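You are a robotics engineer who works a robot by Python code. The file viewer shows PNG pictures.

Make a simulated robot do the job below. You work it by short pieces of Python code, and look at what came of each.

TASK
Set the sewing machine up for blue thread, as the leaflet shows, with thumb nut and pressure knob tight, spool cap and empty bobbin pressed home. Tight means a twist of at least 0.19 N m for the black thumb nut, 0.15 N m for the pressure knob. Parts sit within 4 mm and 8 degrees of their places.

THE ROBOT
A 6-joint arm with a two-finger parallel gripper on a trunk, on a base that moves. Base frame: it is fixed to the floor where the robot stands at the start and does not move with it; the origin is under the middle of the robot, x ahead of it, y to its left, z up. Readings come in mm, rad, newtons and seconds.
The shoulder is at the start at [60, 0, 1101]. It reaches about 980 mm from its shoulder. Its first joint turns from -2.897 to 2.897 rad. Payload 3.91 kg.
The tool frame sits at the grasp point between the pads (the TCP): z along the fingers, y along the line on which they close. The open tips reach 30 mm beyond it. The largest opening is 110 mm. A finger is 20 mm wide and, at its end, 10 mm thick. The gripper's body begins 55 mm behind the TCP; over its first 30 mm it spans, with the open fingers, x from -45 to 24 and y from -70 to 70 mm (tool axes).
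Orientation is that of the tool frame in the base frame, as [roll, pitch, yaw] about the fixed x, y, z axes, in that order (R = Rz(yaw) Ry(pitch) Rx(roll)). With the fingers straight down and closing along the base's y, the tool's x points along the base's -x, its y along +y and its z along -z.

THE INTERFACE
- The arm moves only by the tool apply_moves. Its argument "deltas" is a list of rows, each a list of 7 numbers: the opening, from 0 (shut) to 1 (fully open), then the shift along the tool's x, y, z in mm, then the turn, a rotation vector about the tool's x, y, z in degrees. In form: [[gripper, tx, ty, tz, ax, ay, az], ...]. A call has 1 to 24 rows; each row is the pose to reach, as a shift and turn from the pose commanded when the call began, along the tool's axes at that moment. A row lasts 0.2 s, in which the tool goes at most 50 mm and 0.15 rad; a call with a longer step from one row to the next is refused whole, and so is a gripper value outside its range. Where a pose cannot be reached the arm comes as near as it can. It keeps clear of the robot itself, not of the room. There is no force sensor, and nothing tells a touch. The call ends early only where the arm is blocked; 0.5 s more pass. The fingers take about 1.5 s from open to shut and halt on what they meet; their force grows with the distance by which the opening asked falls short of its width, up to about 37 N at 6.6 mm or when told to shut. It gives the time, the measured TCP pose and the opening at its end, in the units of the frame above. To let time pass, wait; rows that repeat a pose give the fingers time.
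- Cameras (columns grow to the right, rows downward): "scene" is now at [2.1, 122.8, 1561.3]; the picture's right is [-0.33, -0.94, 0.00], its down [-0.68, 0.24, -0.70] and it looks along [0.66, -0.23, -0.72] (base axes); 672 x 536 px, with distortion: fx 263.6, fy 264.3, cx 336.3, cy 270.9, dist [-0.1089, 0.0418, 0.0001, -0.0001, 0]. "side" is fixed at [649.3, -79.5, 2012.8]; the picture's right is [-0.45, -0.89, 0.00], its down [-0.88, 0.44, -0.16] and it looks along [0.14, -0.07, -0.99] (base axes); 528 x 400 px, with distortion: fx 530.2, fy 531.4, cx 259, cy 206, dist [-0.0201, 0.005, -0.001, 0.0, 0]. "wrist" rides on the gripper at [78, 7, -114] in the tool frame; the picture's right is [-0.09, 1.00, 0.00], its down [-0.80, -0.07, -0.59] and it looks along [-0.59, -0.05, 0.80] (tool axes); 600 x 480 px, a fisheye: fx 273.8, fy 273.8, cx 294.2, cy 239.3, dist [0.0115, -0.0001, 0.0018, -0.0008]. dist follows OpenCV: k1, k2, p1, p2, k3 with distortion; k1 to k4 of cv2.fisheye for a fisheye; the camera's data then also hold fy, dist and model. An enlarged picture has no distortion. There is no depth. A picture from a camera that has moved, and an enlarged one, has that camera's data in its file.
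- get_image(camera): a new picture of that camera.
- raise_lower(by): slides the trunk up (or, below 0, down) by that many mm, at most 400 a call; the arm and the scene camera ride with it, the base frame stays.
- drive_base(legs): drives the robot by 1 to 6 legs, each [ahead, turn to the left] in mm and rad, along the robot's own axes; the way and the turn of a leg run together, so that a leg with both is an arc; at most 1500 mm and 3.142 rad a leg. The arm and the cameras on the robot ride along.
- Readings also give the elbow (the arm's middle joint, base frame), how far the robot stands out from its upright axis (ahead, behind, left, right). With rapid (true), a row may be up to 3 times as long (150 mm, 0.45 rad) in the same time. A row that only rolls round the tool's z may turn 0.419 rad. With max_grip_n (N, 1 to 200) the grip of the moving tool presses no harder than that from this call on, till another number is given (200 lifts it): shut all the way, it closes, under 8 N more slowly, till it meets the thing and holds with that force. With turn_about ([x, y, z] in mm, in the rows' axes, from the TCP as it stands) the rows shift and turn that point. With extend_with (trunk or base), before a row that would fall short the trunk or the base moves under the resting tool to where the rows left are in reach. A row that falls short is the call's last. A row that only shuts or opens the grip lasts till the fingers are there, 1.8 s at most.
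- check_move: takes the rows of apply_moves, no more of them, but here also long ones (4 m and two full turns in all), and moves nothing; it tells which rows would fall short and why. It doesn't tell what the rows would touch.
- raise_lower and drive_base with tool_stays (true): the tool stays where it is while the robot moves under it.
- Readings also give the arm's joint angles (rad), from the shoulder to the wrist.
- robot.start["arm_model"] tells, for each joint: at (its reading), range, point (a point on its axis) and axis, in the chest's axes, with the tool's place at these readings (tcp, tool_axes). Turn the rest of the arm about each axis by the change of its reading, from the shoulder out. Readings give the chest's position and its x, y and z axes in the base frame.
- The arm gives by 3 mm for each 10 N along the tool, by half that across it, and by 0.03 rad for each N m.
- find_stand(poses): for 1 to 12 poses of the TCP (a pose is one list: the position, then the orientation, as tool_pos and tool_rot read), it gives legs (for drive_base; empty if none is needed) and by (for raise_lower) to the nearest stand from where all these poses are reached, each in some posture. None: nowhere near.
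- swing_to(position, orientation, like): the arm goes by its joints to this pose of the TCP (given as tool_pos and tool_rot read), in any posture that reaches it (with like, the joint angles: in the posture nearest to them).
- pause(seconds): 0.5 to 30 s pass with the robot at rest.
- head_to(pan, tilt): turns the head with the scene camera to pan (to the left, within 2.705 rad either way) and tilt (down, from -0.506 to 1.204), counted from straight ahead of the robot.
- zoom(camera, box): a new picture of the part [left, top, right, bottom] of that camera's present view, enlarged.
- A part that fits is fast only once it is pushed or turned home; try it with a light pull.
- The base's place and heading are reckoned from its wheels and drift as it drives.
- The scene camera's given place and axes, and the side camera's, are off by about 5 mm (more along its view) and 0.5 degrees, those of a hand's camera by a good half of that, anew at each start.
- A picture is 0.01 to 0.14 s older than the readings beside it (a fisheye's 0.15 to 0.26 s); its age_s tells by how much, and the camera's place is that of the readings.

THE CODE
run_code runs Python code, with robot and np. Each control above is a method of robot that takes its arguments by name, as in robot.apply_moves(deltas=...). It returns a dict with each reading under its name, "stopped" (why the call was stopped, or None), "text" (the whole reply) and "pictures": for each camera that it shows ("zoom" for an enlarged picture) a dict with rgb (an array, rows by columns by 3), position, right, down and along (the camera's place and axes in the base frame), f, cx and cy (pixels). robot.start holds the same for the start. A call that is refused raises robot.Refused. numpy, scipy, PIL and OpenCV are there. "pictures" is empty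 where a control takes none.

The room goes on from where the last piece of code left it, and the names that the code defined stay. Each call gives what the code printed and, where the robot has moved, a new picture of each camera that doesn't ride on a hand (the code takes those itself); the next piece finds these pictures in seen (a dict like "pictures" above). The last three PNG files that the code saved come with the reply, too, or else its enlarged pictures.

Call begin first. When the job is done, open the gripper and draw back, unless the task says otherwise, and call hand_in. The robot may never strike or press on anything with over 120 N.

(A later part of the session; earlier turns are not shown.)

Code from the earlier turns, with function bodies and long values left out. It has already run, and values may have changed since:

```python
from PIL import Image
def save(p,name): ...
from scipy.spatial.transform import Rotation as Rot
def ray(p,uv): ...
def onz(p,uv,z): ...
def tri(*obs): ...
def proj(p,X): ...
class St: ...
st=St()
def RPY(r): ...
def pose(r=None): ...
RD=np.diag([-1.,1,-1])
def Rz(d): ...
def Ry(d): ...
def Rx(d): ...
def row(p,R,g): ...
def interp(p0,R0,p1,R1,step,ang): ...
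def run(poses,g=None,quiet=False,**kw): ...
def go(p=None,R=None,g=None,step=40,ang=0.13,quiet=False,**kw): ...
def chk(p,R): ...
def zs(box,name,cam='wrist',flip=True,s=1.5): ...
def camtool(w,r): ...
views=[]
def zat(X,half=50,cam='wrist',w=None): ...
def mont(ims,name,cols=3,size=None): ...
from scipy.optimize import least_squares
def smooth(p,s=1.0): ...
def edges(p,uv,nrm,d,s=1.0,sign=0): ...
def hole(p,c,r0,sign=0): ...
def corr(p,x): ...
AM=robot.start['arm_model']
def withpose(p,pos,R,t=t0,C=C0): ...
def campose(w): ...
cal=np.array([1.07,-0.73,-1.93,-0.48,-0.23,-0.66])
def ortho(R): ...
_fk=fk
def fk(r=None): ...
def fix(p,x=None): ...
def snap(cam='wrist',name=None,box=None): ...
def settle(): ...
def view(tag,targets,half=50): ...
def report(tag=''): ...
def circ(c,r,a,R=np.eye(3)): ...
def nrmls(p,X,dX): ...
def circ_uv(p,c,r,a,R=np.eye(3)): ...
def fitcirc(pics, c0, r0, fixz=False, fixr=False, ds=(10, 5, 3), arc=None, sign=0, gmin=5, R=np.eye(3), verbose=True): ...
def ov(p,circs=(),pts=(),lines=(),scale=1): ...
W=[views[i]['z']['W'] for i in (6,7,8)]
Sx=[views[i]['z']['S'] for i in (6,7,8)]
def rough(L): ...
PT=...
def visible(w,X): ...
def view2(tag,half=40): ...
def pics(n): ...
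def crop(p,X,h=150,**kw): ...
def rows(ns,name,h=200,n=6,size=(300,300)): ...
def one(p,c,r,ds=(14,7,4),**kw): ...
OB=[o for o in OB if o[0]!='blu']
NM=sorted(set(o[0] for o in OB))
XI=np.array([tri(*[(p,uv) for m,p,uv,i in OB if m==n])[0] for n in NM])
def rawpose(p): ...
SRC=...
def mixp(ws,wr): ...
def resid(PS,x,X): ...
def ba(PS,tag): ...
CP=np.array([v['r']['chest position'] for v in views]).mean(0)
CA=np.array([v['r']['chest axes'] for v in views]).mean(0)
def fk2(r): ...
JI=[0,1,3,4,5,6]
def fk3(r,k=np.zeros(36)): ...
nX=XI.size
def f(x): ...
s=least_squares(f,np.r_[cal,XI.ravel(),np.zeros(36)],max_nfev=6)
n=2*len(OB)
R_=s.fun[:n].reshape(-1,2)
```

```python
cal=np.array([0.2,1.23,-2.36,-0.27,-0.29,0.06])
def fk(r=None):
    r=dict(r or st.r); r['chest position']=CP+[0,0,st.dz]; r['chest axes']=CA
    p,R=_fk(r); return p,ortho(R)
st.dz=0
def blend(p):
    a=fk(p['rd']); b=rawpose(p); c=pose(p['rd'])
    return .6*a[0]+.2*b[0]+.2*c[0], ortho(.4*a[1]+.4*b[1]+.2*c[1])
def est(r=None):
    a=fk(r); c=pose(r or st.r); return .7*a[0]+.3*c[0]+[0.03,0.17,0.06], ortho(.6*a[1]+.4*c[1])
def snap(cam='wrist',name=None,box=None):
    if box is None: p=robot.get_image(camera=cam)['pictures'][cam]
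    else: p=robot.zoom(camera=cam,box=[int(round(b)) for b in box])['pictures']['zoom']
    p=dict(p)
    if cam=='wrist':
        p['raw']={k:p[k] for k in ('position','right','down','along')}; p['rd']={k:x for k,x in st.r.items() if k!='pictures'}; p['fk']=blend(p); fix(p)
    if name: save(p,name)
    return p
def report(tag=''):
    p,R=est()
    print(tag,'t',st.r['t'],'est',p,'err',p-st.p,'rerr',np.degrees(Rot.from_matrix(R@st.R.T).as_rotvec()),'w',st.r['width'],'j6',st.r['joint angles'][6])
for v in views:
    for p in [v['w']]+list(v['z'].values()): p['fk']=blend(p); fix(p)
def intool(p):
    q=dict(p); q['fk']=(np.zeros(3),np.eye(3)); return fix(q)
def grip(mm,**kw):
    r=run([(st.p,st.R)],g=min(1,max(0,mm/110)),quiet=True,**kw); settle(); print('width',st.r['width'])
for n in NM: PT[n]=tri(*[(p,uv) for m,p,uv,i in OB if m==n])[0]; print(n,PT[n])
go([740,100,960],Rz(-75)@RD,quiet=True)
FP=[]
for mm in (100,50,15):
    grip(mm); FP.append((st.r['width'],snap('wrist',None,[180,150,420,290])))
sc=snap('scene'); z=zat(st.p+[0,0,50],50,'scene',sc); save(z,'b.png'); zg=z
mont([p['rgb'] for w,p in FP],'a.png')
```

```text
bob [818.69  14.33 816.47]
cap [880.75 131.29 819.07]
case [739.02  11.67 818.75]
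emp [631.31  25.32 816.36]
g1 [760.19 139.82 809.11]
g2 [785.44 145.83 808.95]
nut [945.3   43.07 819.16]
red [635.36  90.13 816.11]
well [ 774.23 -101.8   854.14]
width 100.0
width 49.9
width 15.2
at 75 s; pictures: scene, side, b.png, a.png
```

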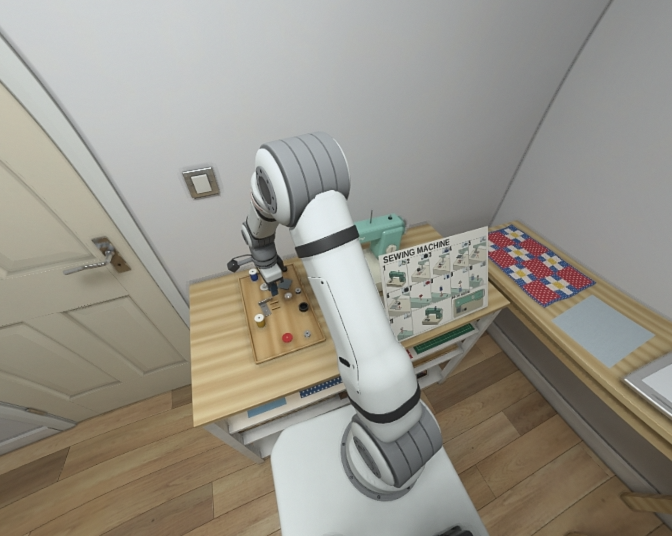

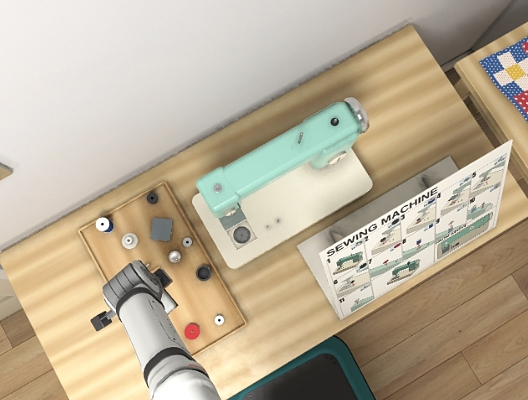

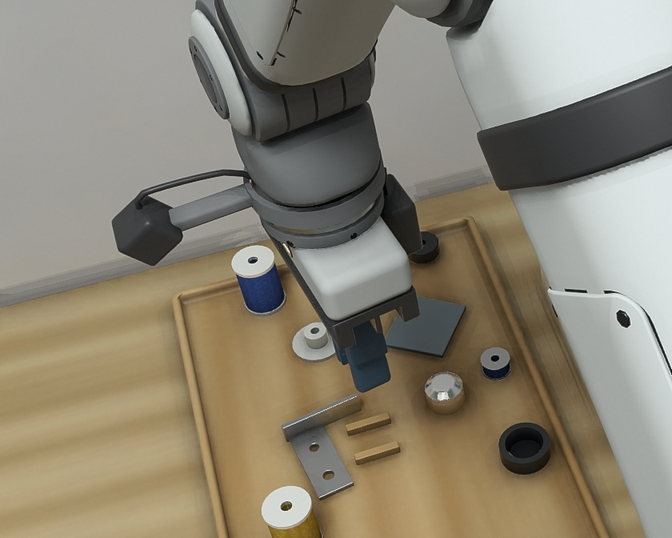

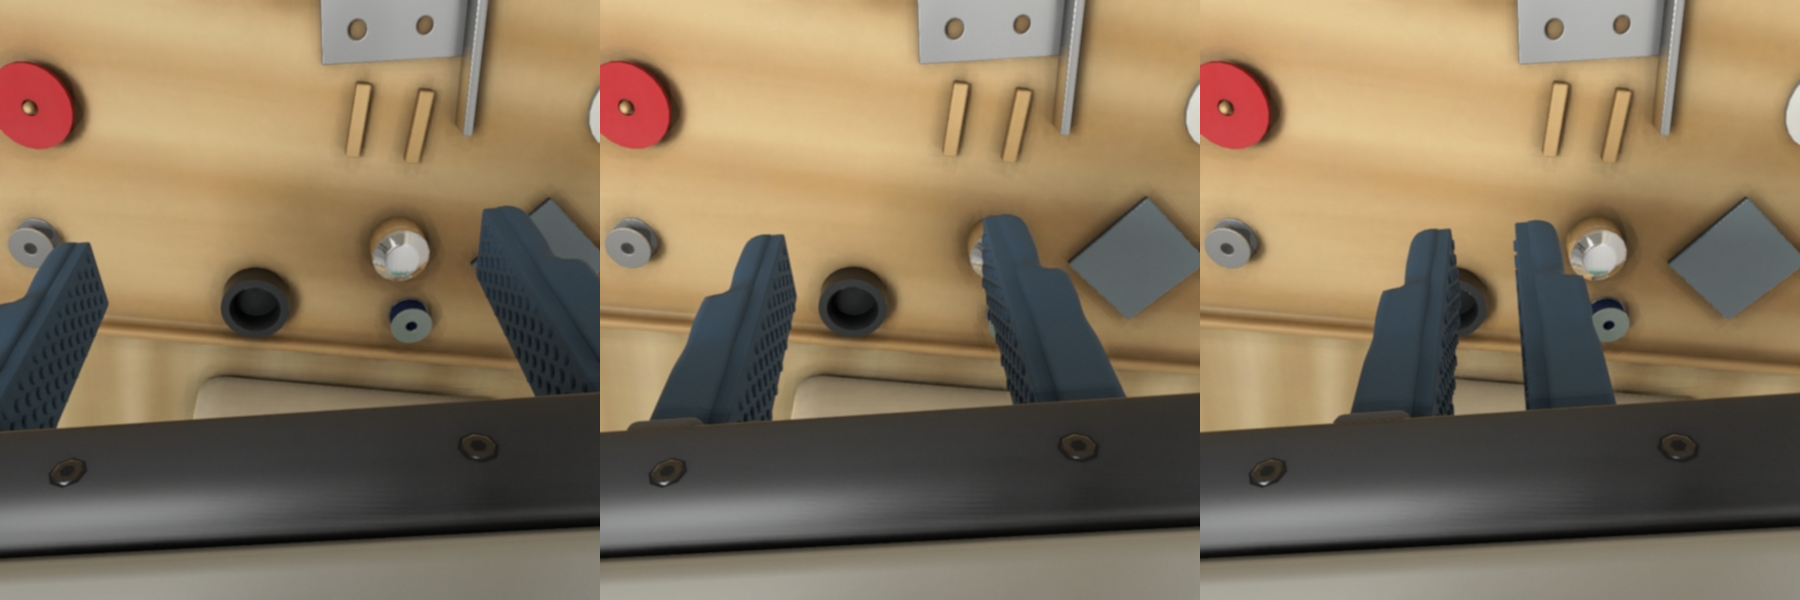

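```python
def sh(p,dy):
    q=intool(p); q['position']=q['position']+[0,dy,0]; return q
print('L near',*tri(*[(sh(p,w/2),uv) for (w,p),uv in zip(FP,[(89,243),(184,235),(251,229)])]))
print('R near',*tri(*[(sh(p,-w/2),uv) for (w,p),uv in zip(FP,[(483,210),(386,217),(315,224)])]))
print('L far',*tri(*[(sh(p,w/2),uv) for (w,p),uv in zip(FP,[(108,302),(197,296)])]))
print('far both',*tri((sh(FP[0][1],50),(108,302)),(sh(FP[0][1],-50),(477,269))))
print('cam',intool(FP[0][1])['position'])
M={}
def far(n,c,r,**kw):
    M[n]=fitcirc(kw.pop('P'),c,r,**kw); return M[n]
print('case'); far('case_in',PT['case'],12.8,P=pics('case'),ds=(5,3),sign=1); far('case_out',PT['case'],17.5,P=pics('case'),arc=(180,100),fixz=True); far('case_bot',PT['case']-[0,0,14],17.5,P=pics('case'),arc=(0,60))
print('bob'); far('bob',PT['bob'],10.2,P=pics('bob'),arc=(180,100),fixz=True); far('bob_bot',PT['bob']-[0,0,11.5],10.2,P=pics('bob'),arc=(0,60),ds=(5,3))
print('emp'); far('emp',PT['emp'],10.2,P=pics('emp'),arc=(180,100),fixz=True)
print('cap'); far('cap_hub',PT['cap'],7.5,P=pics('cap'),fixz=True,ds=(5,3)); far('cap_disc',PT['cap']-[0,0,11],17,P=pics('cap'),arc=(180,120))
print('nut'); far('nut',PT['nut'],12,P=pics('nut'),arc=(180,100),fixz=True)
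print('red'); far('red',PT['red'],17,P=pics('red'))
print('knob'); far('knob_top',PT['knob']+[0,0,9],8,P=pics('knob'))
print('well'); far('well',PT['well'],19,P=W)
L=[]
for k,cs in [('case',['case_in','case_out','case_bot']),('bob',['bob','bob_bot']),('cap',['cap_hub','cap_disc']),('nut',['nut']),('knob',['knob_top'])]:
    for p in pics(k)[:4]: L.append(crop(p,M[cs[0]][0],170,circs=[M[c] for c in cs]))
mont(L,'a.png',4)
```

```text
L near [ 9.73 -0.27 28.34] [0.06 0.03 0.08]
R near [ 9.28  1.22 29.55] [0.23 0.52 0.29]
L far [-8.89 -0.25 28.75] [0.12 0.12]
far both [-7.12  0.51 27.2 ] [0.59 0.59]
cam [  78.4     7.24 -116.63]
case
circ [738.9   11.93 819.35] d 25.32 res [2.25 2.62 0.09 1.79 2.78 2.   0.2 ] n [90, 69, 90, 83, 86, 90, 90]
circ [739.04  11.92 818.75] d 34.13 res [2.43 2.56 0.35 2.3  1.   1.8  1.2 ] n [50, 50, 50, 50, 50, 50, 50]
circ [739.65  11.81 805.57] d 34.25 res [2.15 2.29 0.35 0.98 2.29 1.21 1.82] n [30, 22, 30, 30, 30, 25, 30]
bob
circ [818.8   14.18 816.47] d 20.47 res [2.09 2.02 2.12 0.14 2.29 2.11] n [50, 50, 50, 50, 50, 50]
circ [819.35  14.01 805.58] d 20.45 res [1.15 1.19 2.45 0.69 0.93 1.4 ] n [30, 30, 30, 30, 30, 30]
emp
circ [631.5   25.4  816.36] d 20.22 res [2.44 0.22 2.54 0.61] n [48, 50, 50, 50]
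cap
circ [880.65 131.23 819.07] d 15.79 res [1.24 0.46 0.73 2.87 1.77] n [90, 90, 90, 86, 90]
circ [880.58 131.19 808.62] d 35.77 res [2.54 0.26 0.34 2.69 1.84] n [60, 60, 60, 60, 60]
nut
circ [945.48  43.05 819.16] d 25.47 res [3.01 0.83 2.33 0.7 ] n [50, 50, 50, 50]
red
circ [635.67  90.27 816.4 ] d 33.69 res [2.43 0.32 0.24] n [79, 90, 90]
knob
circ [800.81  53.67 825.13] d 15.71 res [1.93 1.02 0.53 2.35 1.31] n [88, 90, 89, 89, 90]
well
circ [ 773.82 -101.76  854.6 ] d 37.93 res [2.   1.86 0.18] n [90, 88, 90]
at 75 s; pictures: a.png
```

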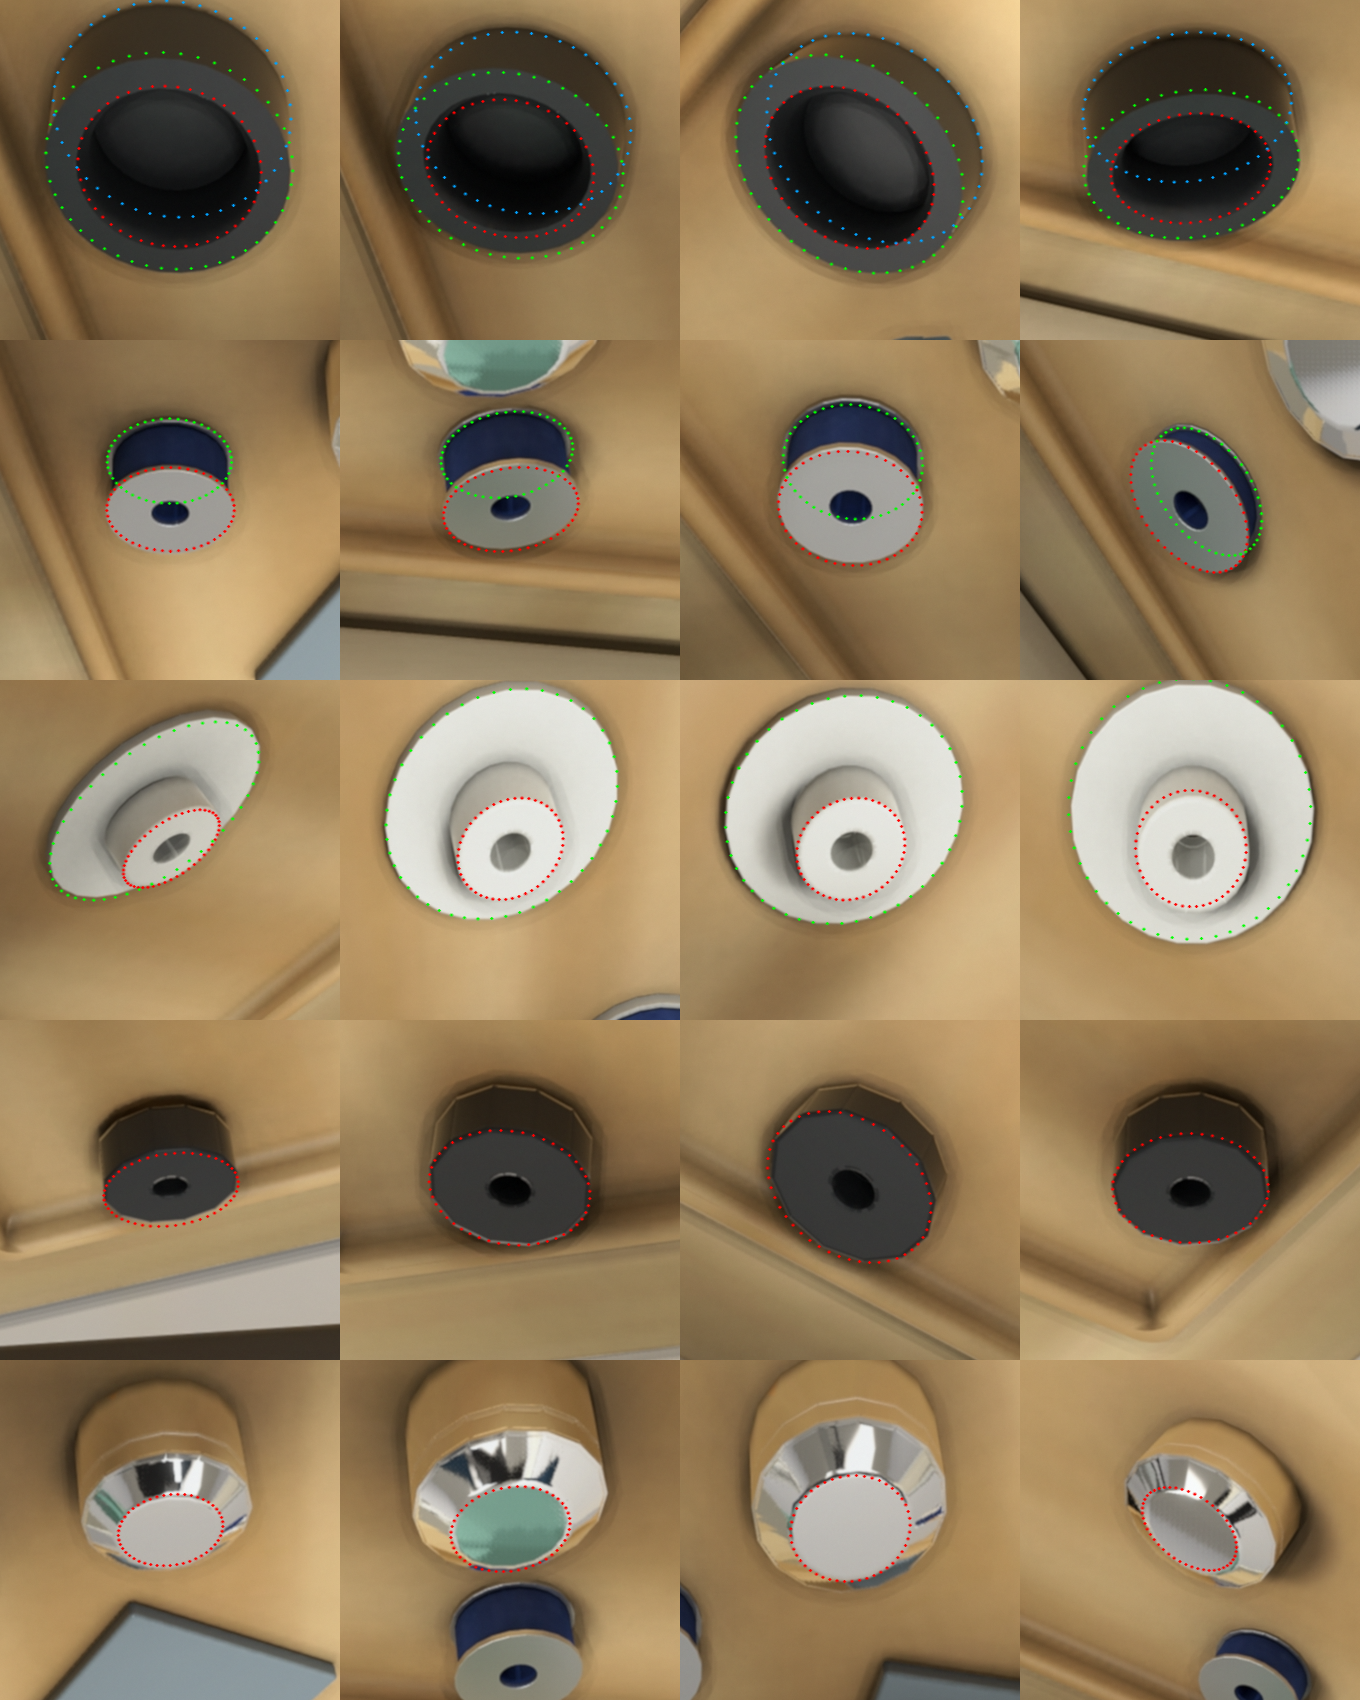

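```python
grip(110)
T={'H':np.array([820,-110,965])}
n3=len(views)
for i,(p,R) in enumerate([([770,40,1020],Rz(-70)@Ry(-55)@RD),([740,-20,1050],Rz(-35)@Ry(-55)@RD),([720,-80,1060],Rz(-10)@Ry(-50)@RD)]):
    go(p,R,quiet=True); view('h%d'%i,T,85)
mont([v['w']['rgb'] for v in views[n3:]],'a.png')
mont([v['z']['H']['rgb'] for v in views[n3:]],'b.png')
```

```text
width 110.0
h0 19 fk-cmd [-1.32 -0.98 -1.53]
h1 20 fk-cmd [-0.5  -0.34 -0.89]
h2 21 fk-cmd [ 1.32 -0.18 -0.55]
at 84 s; pictures: scene, side, a.png, b.png
```

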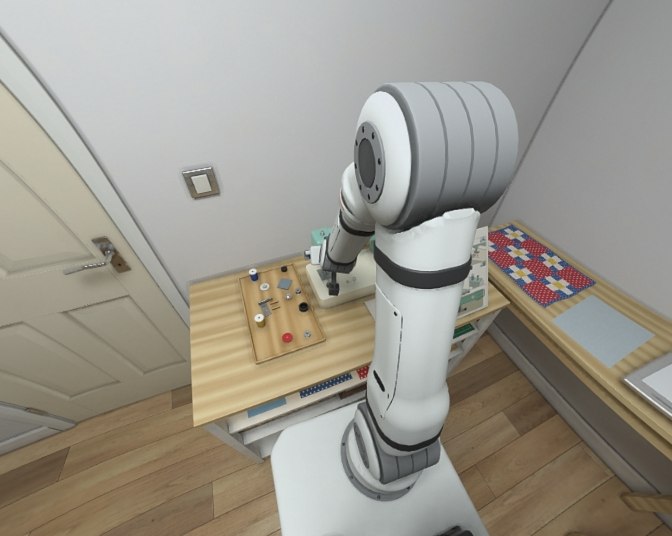

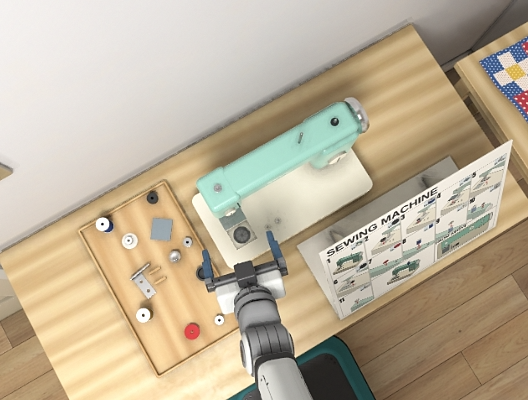

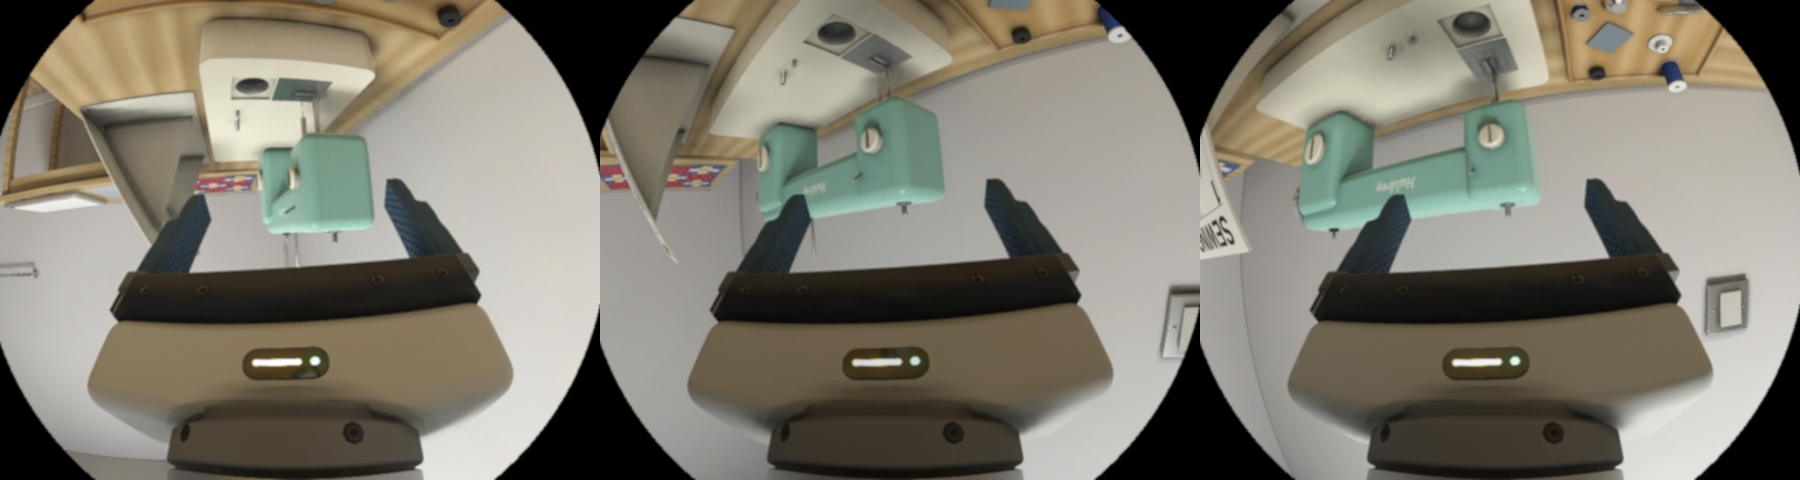

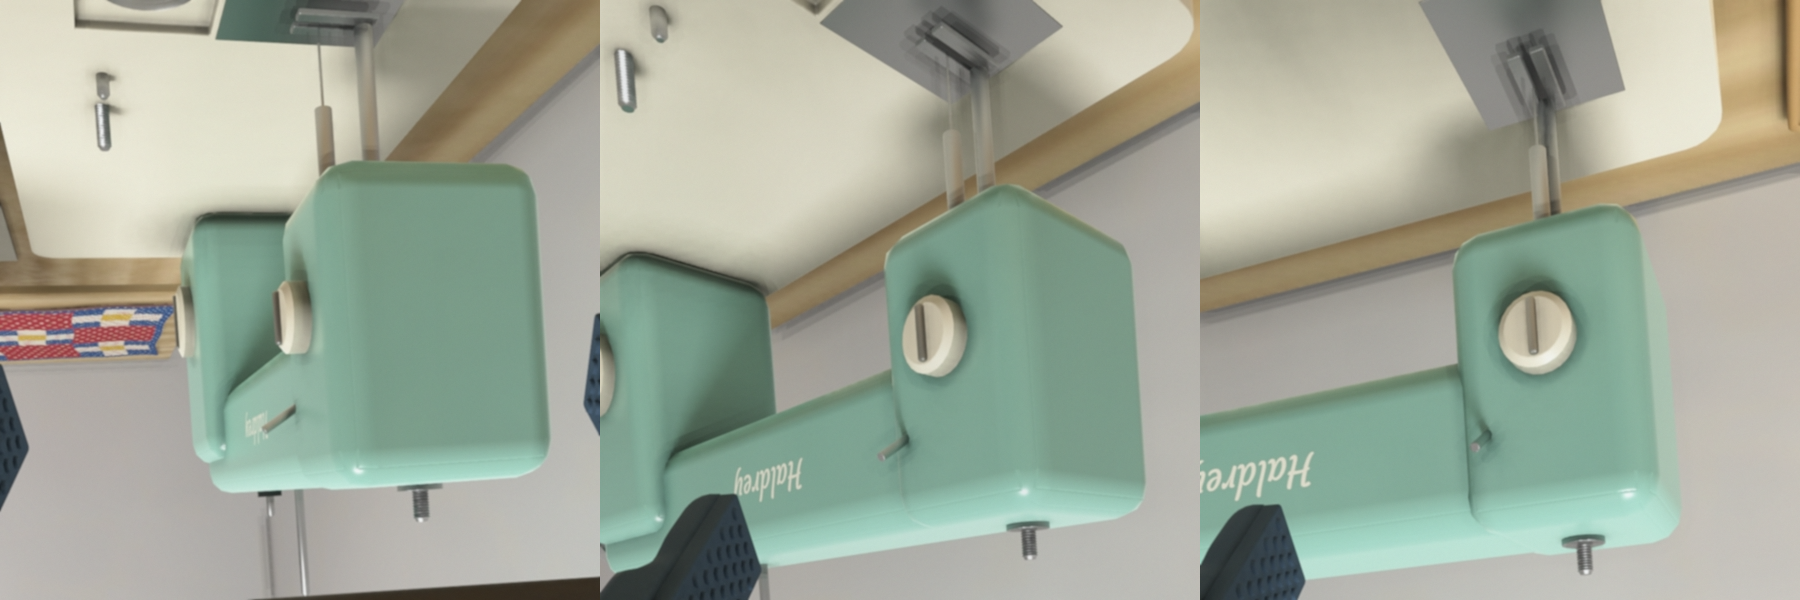

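```python
H=[v['z']['H'] for v in views[n3:]]; HW=[v['w'] for v in views[n3:]]
for n,L in [('dial bar top',[(279,343),(323,361),(335,353)]),('dial bar bot',[(276,291),(319,306),(331,297)]),('lever tip',[(265,429),(281,458),(275,447)]),('lever base',[(296,408),(306,438),(285,434)]),('pstud top',[(422,521),(431,559),(385,574)]),('H text',[(267,422),(199,470),(105,466)])]:
    print(n,*tri(*zip(H,L)))
print('stud top',*tri((H[0],(105,151)),(H[1],(28,110)),(Sx[0],(152,368)),(Sx[2],(185,348))))
print('pin top',*tri((H[0],(105,100)),(H[1],(61,41)),*zip(Sx,[(333,306),(291,325),(322,286)])))
print('H',*tri((H[1],(199,470)),(H[2],(105,466))))
print('leaflet corner',*tri((HW[1],(78,263)),(HW[2],(50,251))))
print('spool pin top',*tri((HW[1],(214,257)),(views[6]['w'],(115,445)),(views[1]['w'],(2,0)))) if 0 else None
print('spool pin top',*tri((HW[1],(214,257)),(views[6]['w'],(115,445))))
print('winder top',*tri((HW[2],(134,238)),(HW[0],(287,240))))
print('rail ends in tool'); 
w=intool(HW[0])
for uv in [(110,312),(122,276),(478,268),(480,297),(88,385),(513,372)]:
    o,d=ray(w,uv); print(uv,o+d*(22-o[0])/d[0])
```

```text
dial bar top [809.11 -98.96 973.21] [0.15 0.18 0.19]
dial bar bot [809.26 -99.08 955.78] [0.14 0.25 0.19]
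lever tip [ 807.83 -119.64 1000.13] [0.22 0.3  0.17]
lever base [ 819.97 -119.64  992.48] [0.42 0.32 0.12]
pstud top [ 855.96  -96.42 1036.01] [0.21 0.25 0.13]
H text [ 828.2  -189.56  991.41] [0.34 0.42 0.09]
stud top [ 765.35 -185.18  876.89] [0.76 0.25 0.67 0.4 ]
pin top [ 764.14 -159.56  867.54] [0.83 0.23 0.68 0.39 0.15]
H [ 828.57 -189.89  991.12] [0.23 0.23]
leaflet corner [ 659.71 -202.97 1064.81] [0.45 0.45]
spool pin top [ 863.05 -271.71 1080.4 ] [0.06 0.06]
winder top [ 872.25 -354.73 1036.14] [0.36 0.36]
rail ends in tool
(110, 312) [ 22.   -57.37 -72.66]
(122, 276) [ 22.   -61.31 -55.66]
(478, 268) [ 22.    60.39 -62.93]
(480, 297) [ 22.    54.84 -74.42]
(88, 385) [ 22.   -52.66 -98.56]
(513, 372) [ 22.    53.47 -98.85]
at 84 s; pictures: none, as the robot has not moved
```

```python
TIP=29.5; YC=0.4
st.bias=np.array([0,-0.5,-1.8])
def goto(p,R=None,n=1,step=40,tol=0.4,**kw):
    p=np.array(p,float); R=st.R if R is None else R
    go(p-st.bias,R,step=step,quiet=True,**kw); settle()
    for i in range(n):
        e=est()[0]-p
        if np.linalg.norm(e)<tol: break
        go(st.p-e,R,quiet=True); settle()
    st.bias=0.5*st.bias+0.5*(est()[0]-st.p)
    print('goto err',est()[0]-p,'rerr',np.degrees(Rot.from_matrix(est()[1]@R.T).as_rotvec()),'j6',st.r['joint angles'][6])
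def nudge(d,step=5,**kw):
    go(st.p+np.array(d,float),step=step,quiet=True,**kw); settle()
def tool_of(p,X): return p['fk'][1].T@(np.array(X)-p['fk'][0])
def world_of(p,x): return p['fk'][0]+p['fk'][1]@np.array(x)
Rg=Rz(-70)@Ry(-13)@RD
case=np.array([739.0,11.8,819.0])
go([720,20,1040],Rz(-40)@Ry(-13)@RD,quiet=True)
grip(46)
gp=np.array([0,YC,TIP-4.5])
goto(case-Rg@gp+[0,0,20],Rg)
z=zat(case,55)
c1,r1=fitcirc([z],case,12.75,fixz=True,sign=1,ds=(8,4,3)); c2,r2=fitcirc([z],c1,17.0,fixz=True,arc=(180,60),ds=(6,3))
print(tool_of(z,c1))
Image.fromarray(ov(z,[(c1,r1),(c2,r2)])).save('a.png'); snap('wrist','b.png')
```

```text
width 45.6
goto err [0.08 0.16 0.25] rerr [0.05 0.22 0.09] j6 1.862
circ [739.22  11.27 819.  ] d 25.5 res [0.14] n [73]
circ [739.18  11.33 819.  ] d 34.09 res [0.14] n [30]
[ 3.78  0.27 45.1 ]
at 90 s; pictures: scene, side, a.png, b.png
```

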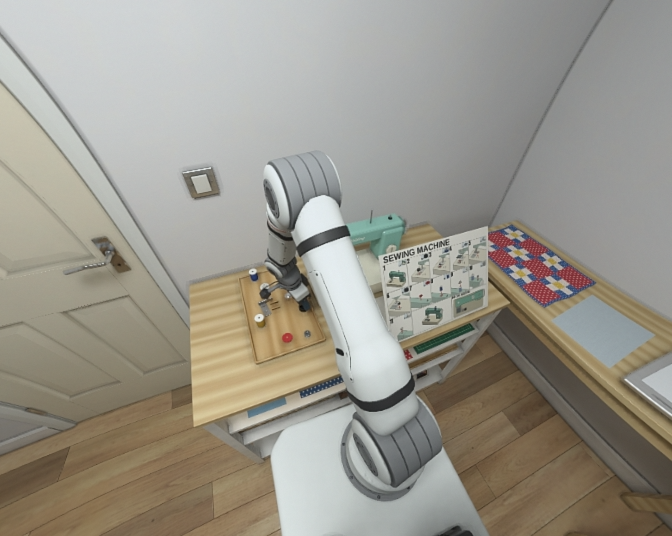

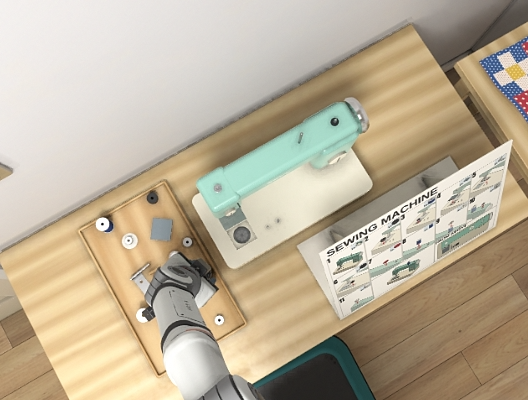

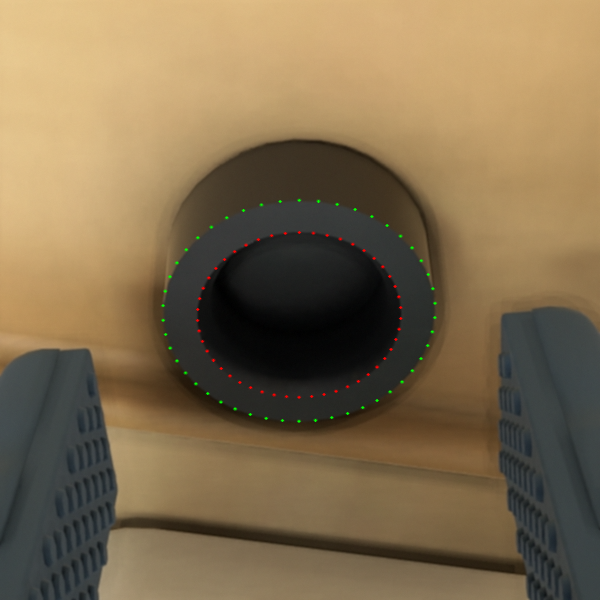

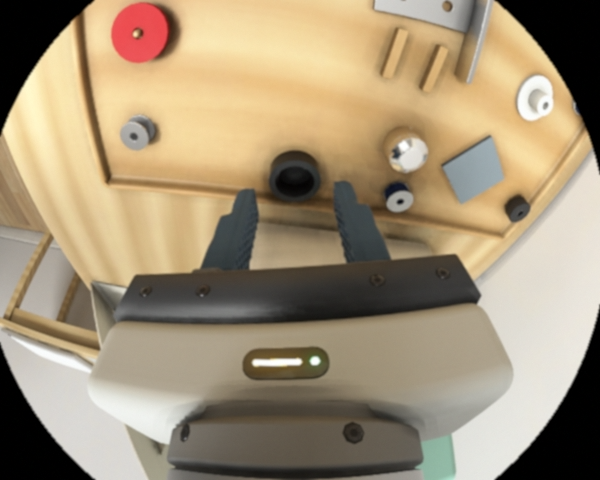

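```python
case=np.array([739.1,11.5,819.0])
goto(case-Rg@gp,Rg,step=10)
z0=zat(case,55); c1,r1=fitcirc([z0],case,12.75,fixz=True,sign=1,ds=(8,4,3)); print(tool_of(z0,c1))
grip(0,max_grip_n=15)
z1=zat(case,55); c1,r1=fitcirc([z1],case,12.75,fixz=True,sign=1,ds=(8,4,3)); h1=tool_of(z1,c1); print(h1)
nudge([0,0,40],step=15)
z2=zat(case+[0,0,40],55); c2,r2=fitcirc([z2],world_of(z2,h1),12.75,fixz=True,sign=1,ds=(8,4,3)); h2=tool_of(z2,c2); print(h2, st.r['width'])
mont([z0['rgb'],ov(z1,[(c1,r1)]),ov(z2,[(c2,r2),(c2,17),(c2-[0,0,13.5],17)])],'a.png')
```

```text
goto err [-0.03  0.47 -0.09] rerr [0.08 0.18 0.14] j6 1.902
circ [739.33  11.59 819.  ] d 25.47 res [0.13] n [79]
[-0.5   0.91 25.09]
width 33.1
circ [738.44  10.96 819.  ] d 25.46 res [0.13] n [82]
[-1.08  0.16 24.48]
circ [738.17   9.92 859.39] d 25.45 res [0.12] n [88]
[-1.08  0.16 24.49] 33.1
at 96 s; pictures: scene, side, a.png
```

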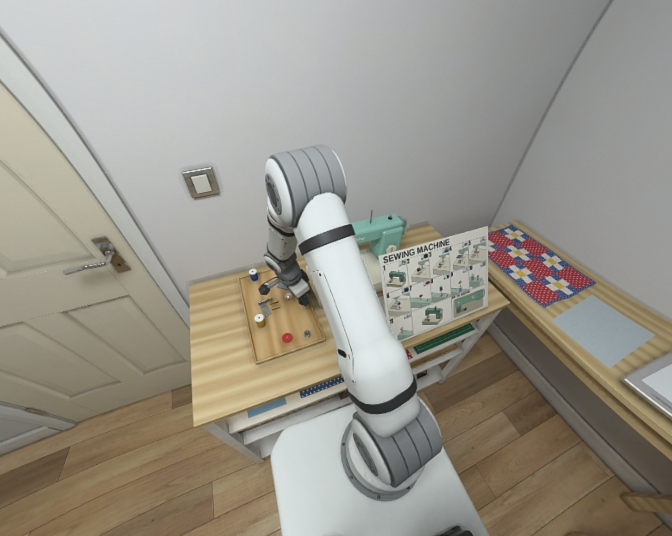

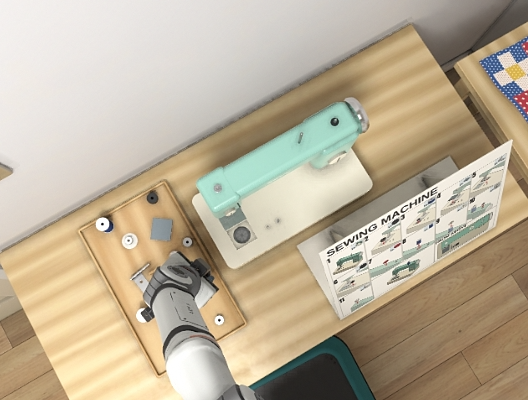

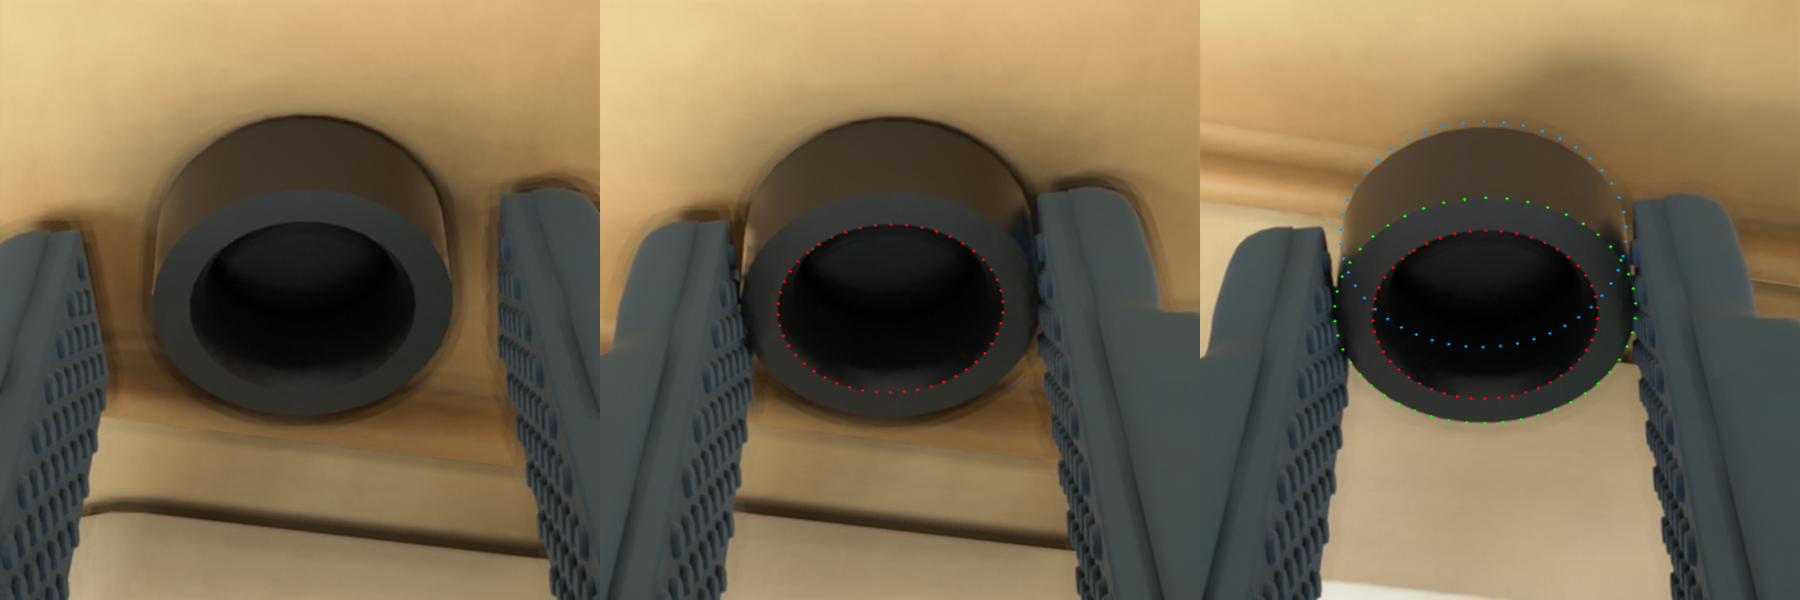

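```python
hc=np.array([-0.8,0.16,24.8])
Rw=Rz(4)@Ry(-13)@RD
well=np.array([774.0,-101.8,854.4])
go([735,10,950],Rz(-30)@Ry(-13)@RD,quiet=True)
go([735,-100,945],Rw,quiet=True)
goto(well+[0,0,13+35]-Rw@hc,Rw,step=15)
z=zat(well+[0,0,20],60)
cw1,rw1=fitcirc([z],well,19,fixz=True,arc=(0,100),ds=(8,4,3))
c2,r2=fitcirc([z],world_of(z,hc),12.75,fixz=True,sign=1,ds=(8,4,3)); print(tool_of(z,c2),'off',cw1-c2)
Image.fromarray(ov(z,[(cw1,rw1),(c2,r2)])).save('a.png')
z=zat(st.p+[0,0,40],45,'scene'); save(z,'b.png')
```

```text
goto err [-0.04 -0.97  1.25] rerr [-0.16 -0.1   0.03] j6 -0.316
circ [ 774.13 -102.37  854.4 ] d 38.2 res [0.43] n [50]
circ [ 774.66 -102.89  903.63] d 25.55 res [0.18] n [83]
[-1.27  0.14 24.91] off [ -0.53   0.52 -49.23]
at 101 s; pictures: scene, side, a.png, b.png
```

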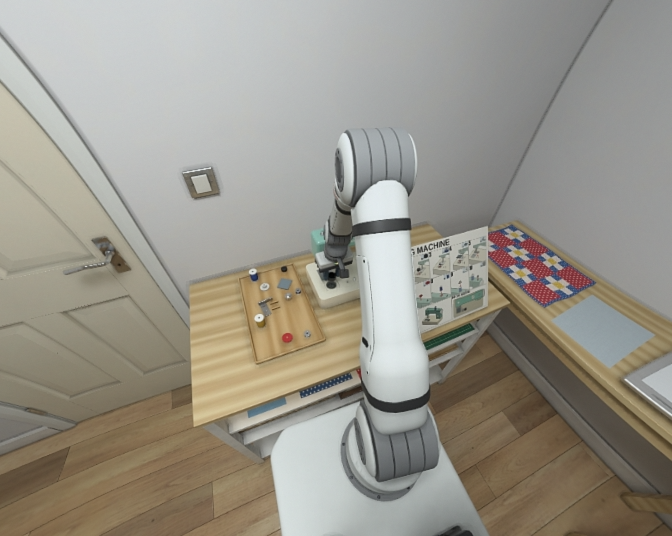

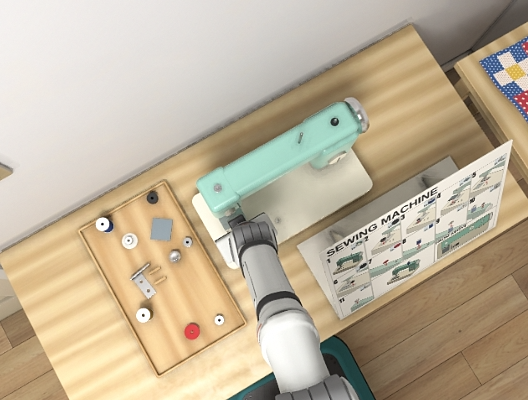

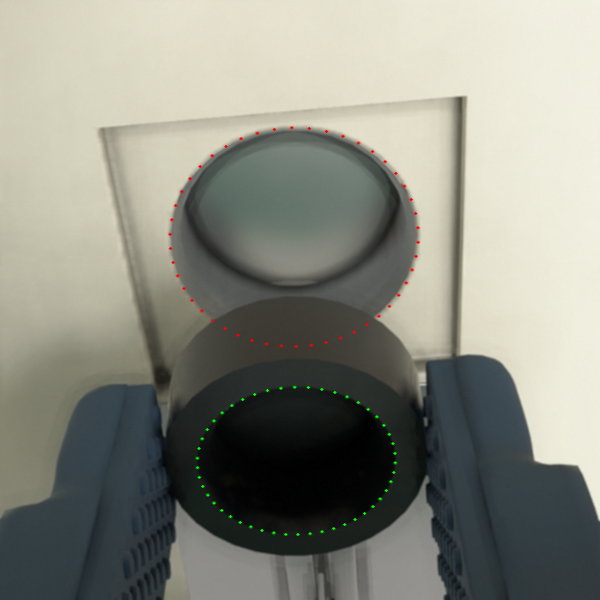

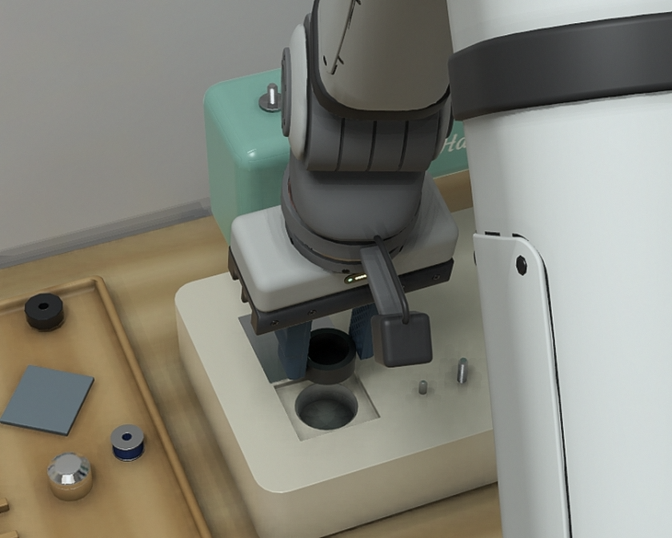

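```python
nudge([-0.5,0.4,872-903.6],step=10)
z=zat(well+[0,0,8],60)
cw1,rw1=fitcirc([z],well,19,fixz=True,fixr=True,arc=(0,50),ds=(6,3,3))
c2,r2=fitcirc([z],world_of(z,hc),12.75,fixz=True,sign=1,ds=(8,4,3)); print(tool_of(z,c2),'off',cw1-c2)
Image.fromarray(ov(z,[(cw1,rw1),(c2,r2),(c2-[0,0,13],17)],scale=1.5)).save('a.png')
z=zat(st.p+[0,0,20],45,'scene'); save(z,'b.png')
```

```text
circ [ 774.25 -102.09  854.4 ] d 38.0 res [0.73] n [25]
circ [ 774.46 -101.83  871.37] d 25.62 res [0.15] n [60]
[-1.36  0.17 24.93] off [ -0.21  -0.26 -16.97]
at 103 s; pictures: scene, side, a.png, b.png
```

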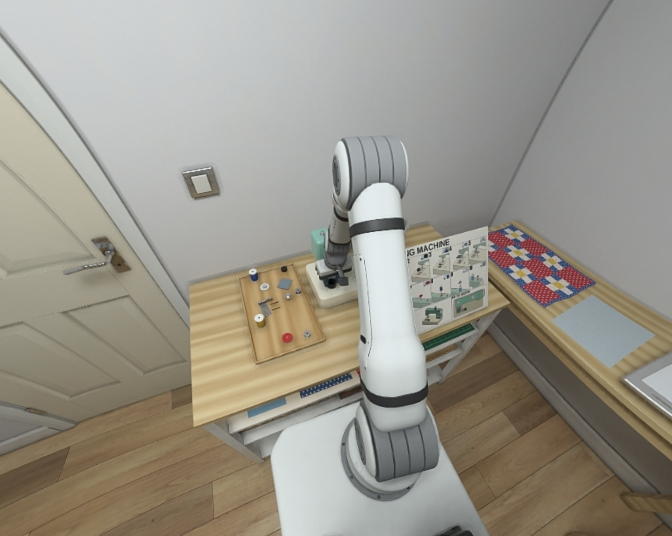

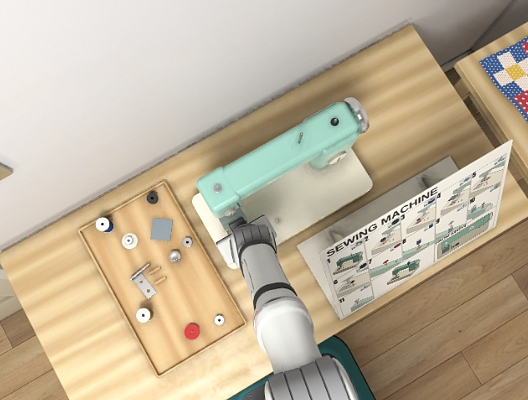

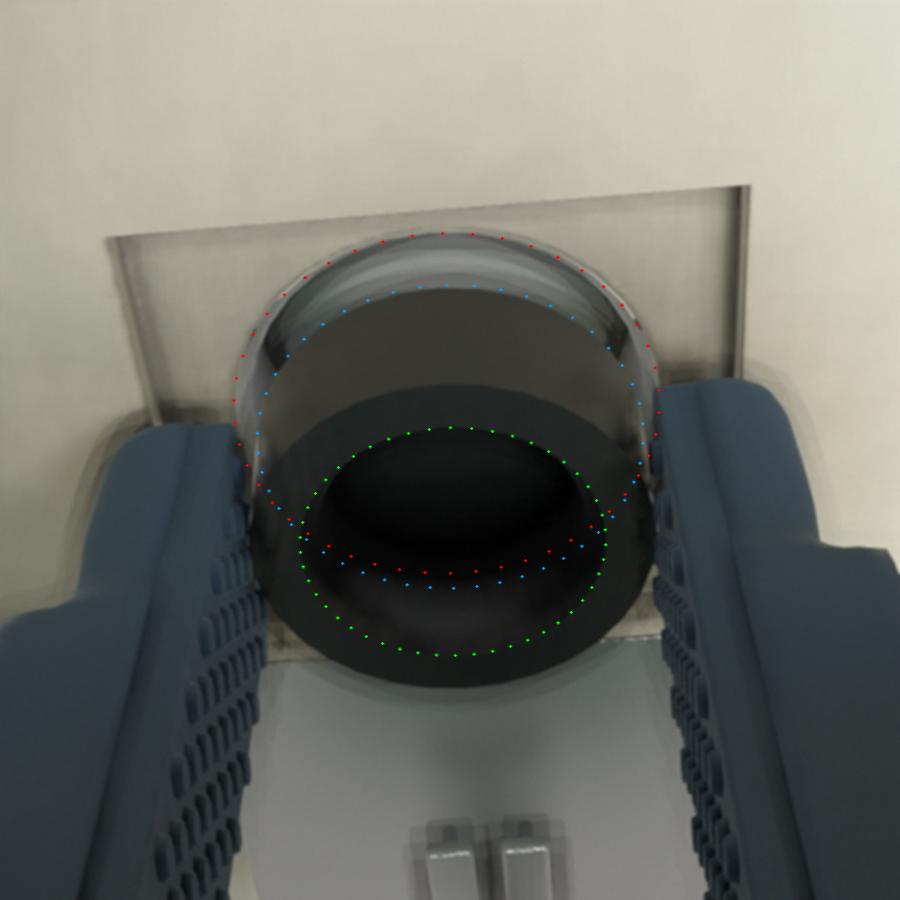

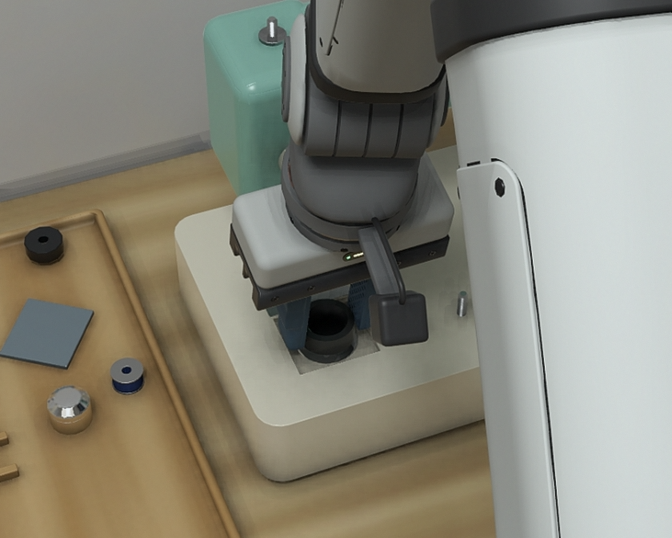

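```python
nudge([-0.2,-0.2,-6.0],step=2); report()
z=zat(well+[0,0,8],60)
cw1,rw1=fitcirc([z],well,19,fixz=True,fixr=True,arc=(0,50),ds=(6,3,3))
c2,r2=fitcirc([z],world_of(z,hc),12.75,fixz=True,sign=1,ds=(8,4,3)); print(tool_of(z,c2),'off',cw1-c2)
assert np.linalg.norm((cw1-c2)[:2])<1.2
grip(40)
nudge([-5,0,30],step=10)
z2=zat(well,50)
mont([z['rgb'],z2['rgb']],'a.png',2)
c3,r3=fitcirc([z2],well-[0,0,1],12.75,fixr=True,sign=1,ds=(12,6,3))
```

```text
t 104.3 est [ 767.09 -102.76  890.02] err [ 0.94 -0.55 -0.19] rerr [-0.13 -0.12  0.04] w 33.1 j6 -0.349
circ [ 774.94 -102.34  854.4 ] d 38.0 res [0.44] n [25]
circ [ 774.24 -101.91  866.02] d 25.62 res [0.2] n [64]
[-1.37  0.18 24.93] off [  0.7   -0.43 -11.62]
width 40.0
circ [ 773.91 -101.78  852.35] d 25.5 res [0.17] n [65]
at 107 s; pictures: scene, side, a.png
```

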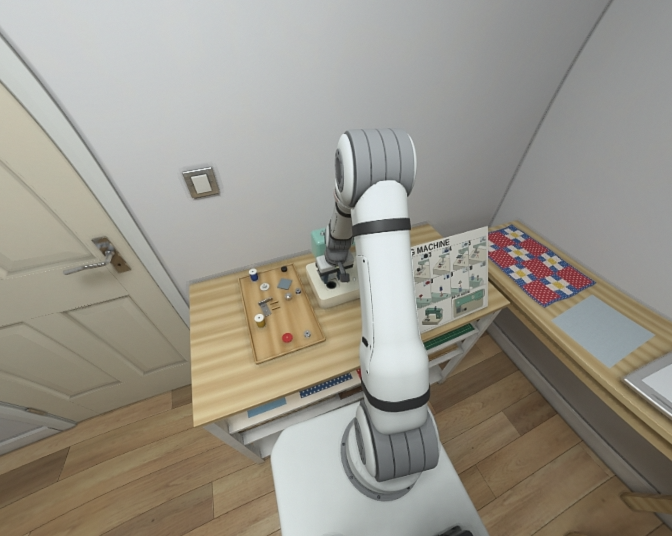

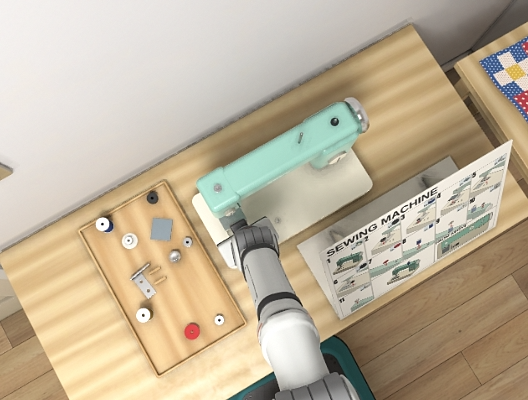

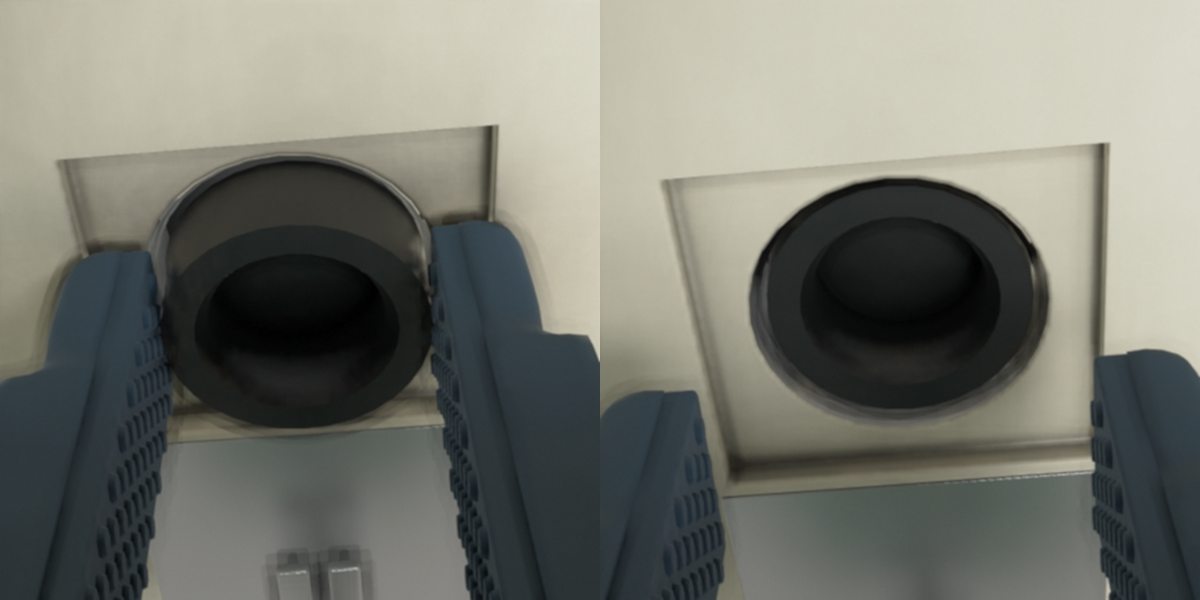

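```python
casepos=c3.copy()
go([735,-100,950],quiet=True)
Rg=Rz(-80)@Ry(-13)@RD
go([760,20,950],Rz(-40)@Ry(-13)@RD,quiet=True)
grip(32)
bob=np.array([818.7,14.3,816.5]); gp=np.array([0.5,0.2,TIP-4.0])
go(bob-Rg@gp+[0,0,70],Rg,quiet=True)
goto(bob-Rg@gp+[0,0,20],Rg,step=20)
z=zat(bob,50)
c1,r1=fitcirc([z],bob,3,fixz=True,sign=1,ds=(10,4,3)); c2,r2=fitcirc([z],c1,10.2,fixz=True,arc=(180,90),ds=(6,3))
Image.fromarray(ov(z,[(c1,r1),(c2,r2)])).save('a.png'); snap('wrist','b.png')
```

```text
width 32.3
goto err [-1.65 -0.23  0.49] rerr [-0.24  0.28  0.33] j6 1.866
circ [818.35  14.05 816.5 ] d 6.03 res [0.08] n [90]
circ [818.35  14.01 816.5 ] d 20.5 res [0.14] n [45]
at 115 s; pictures: scene, side, a.png, b.png
```

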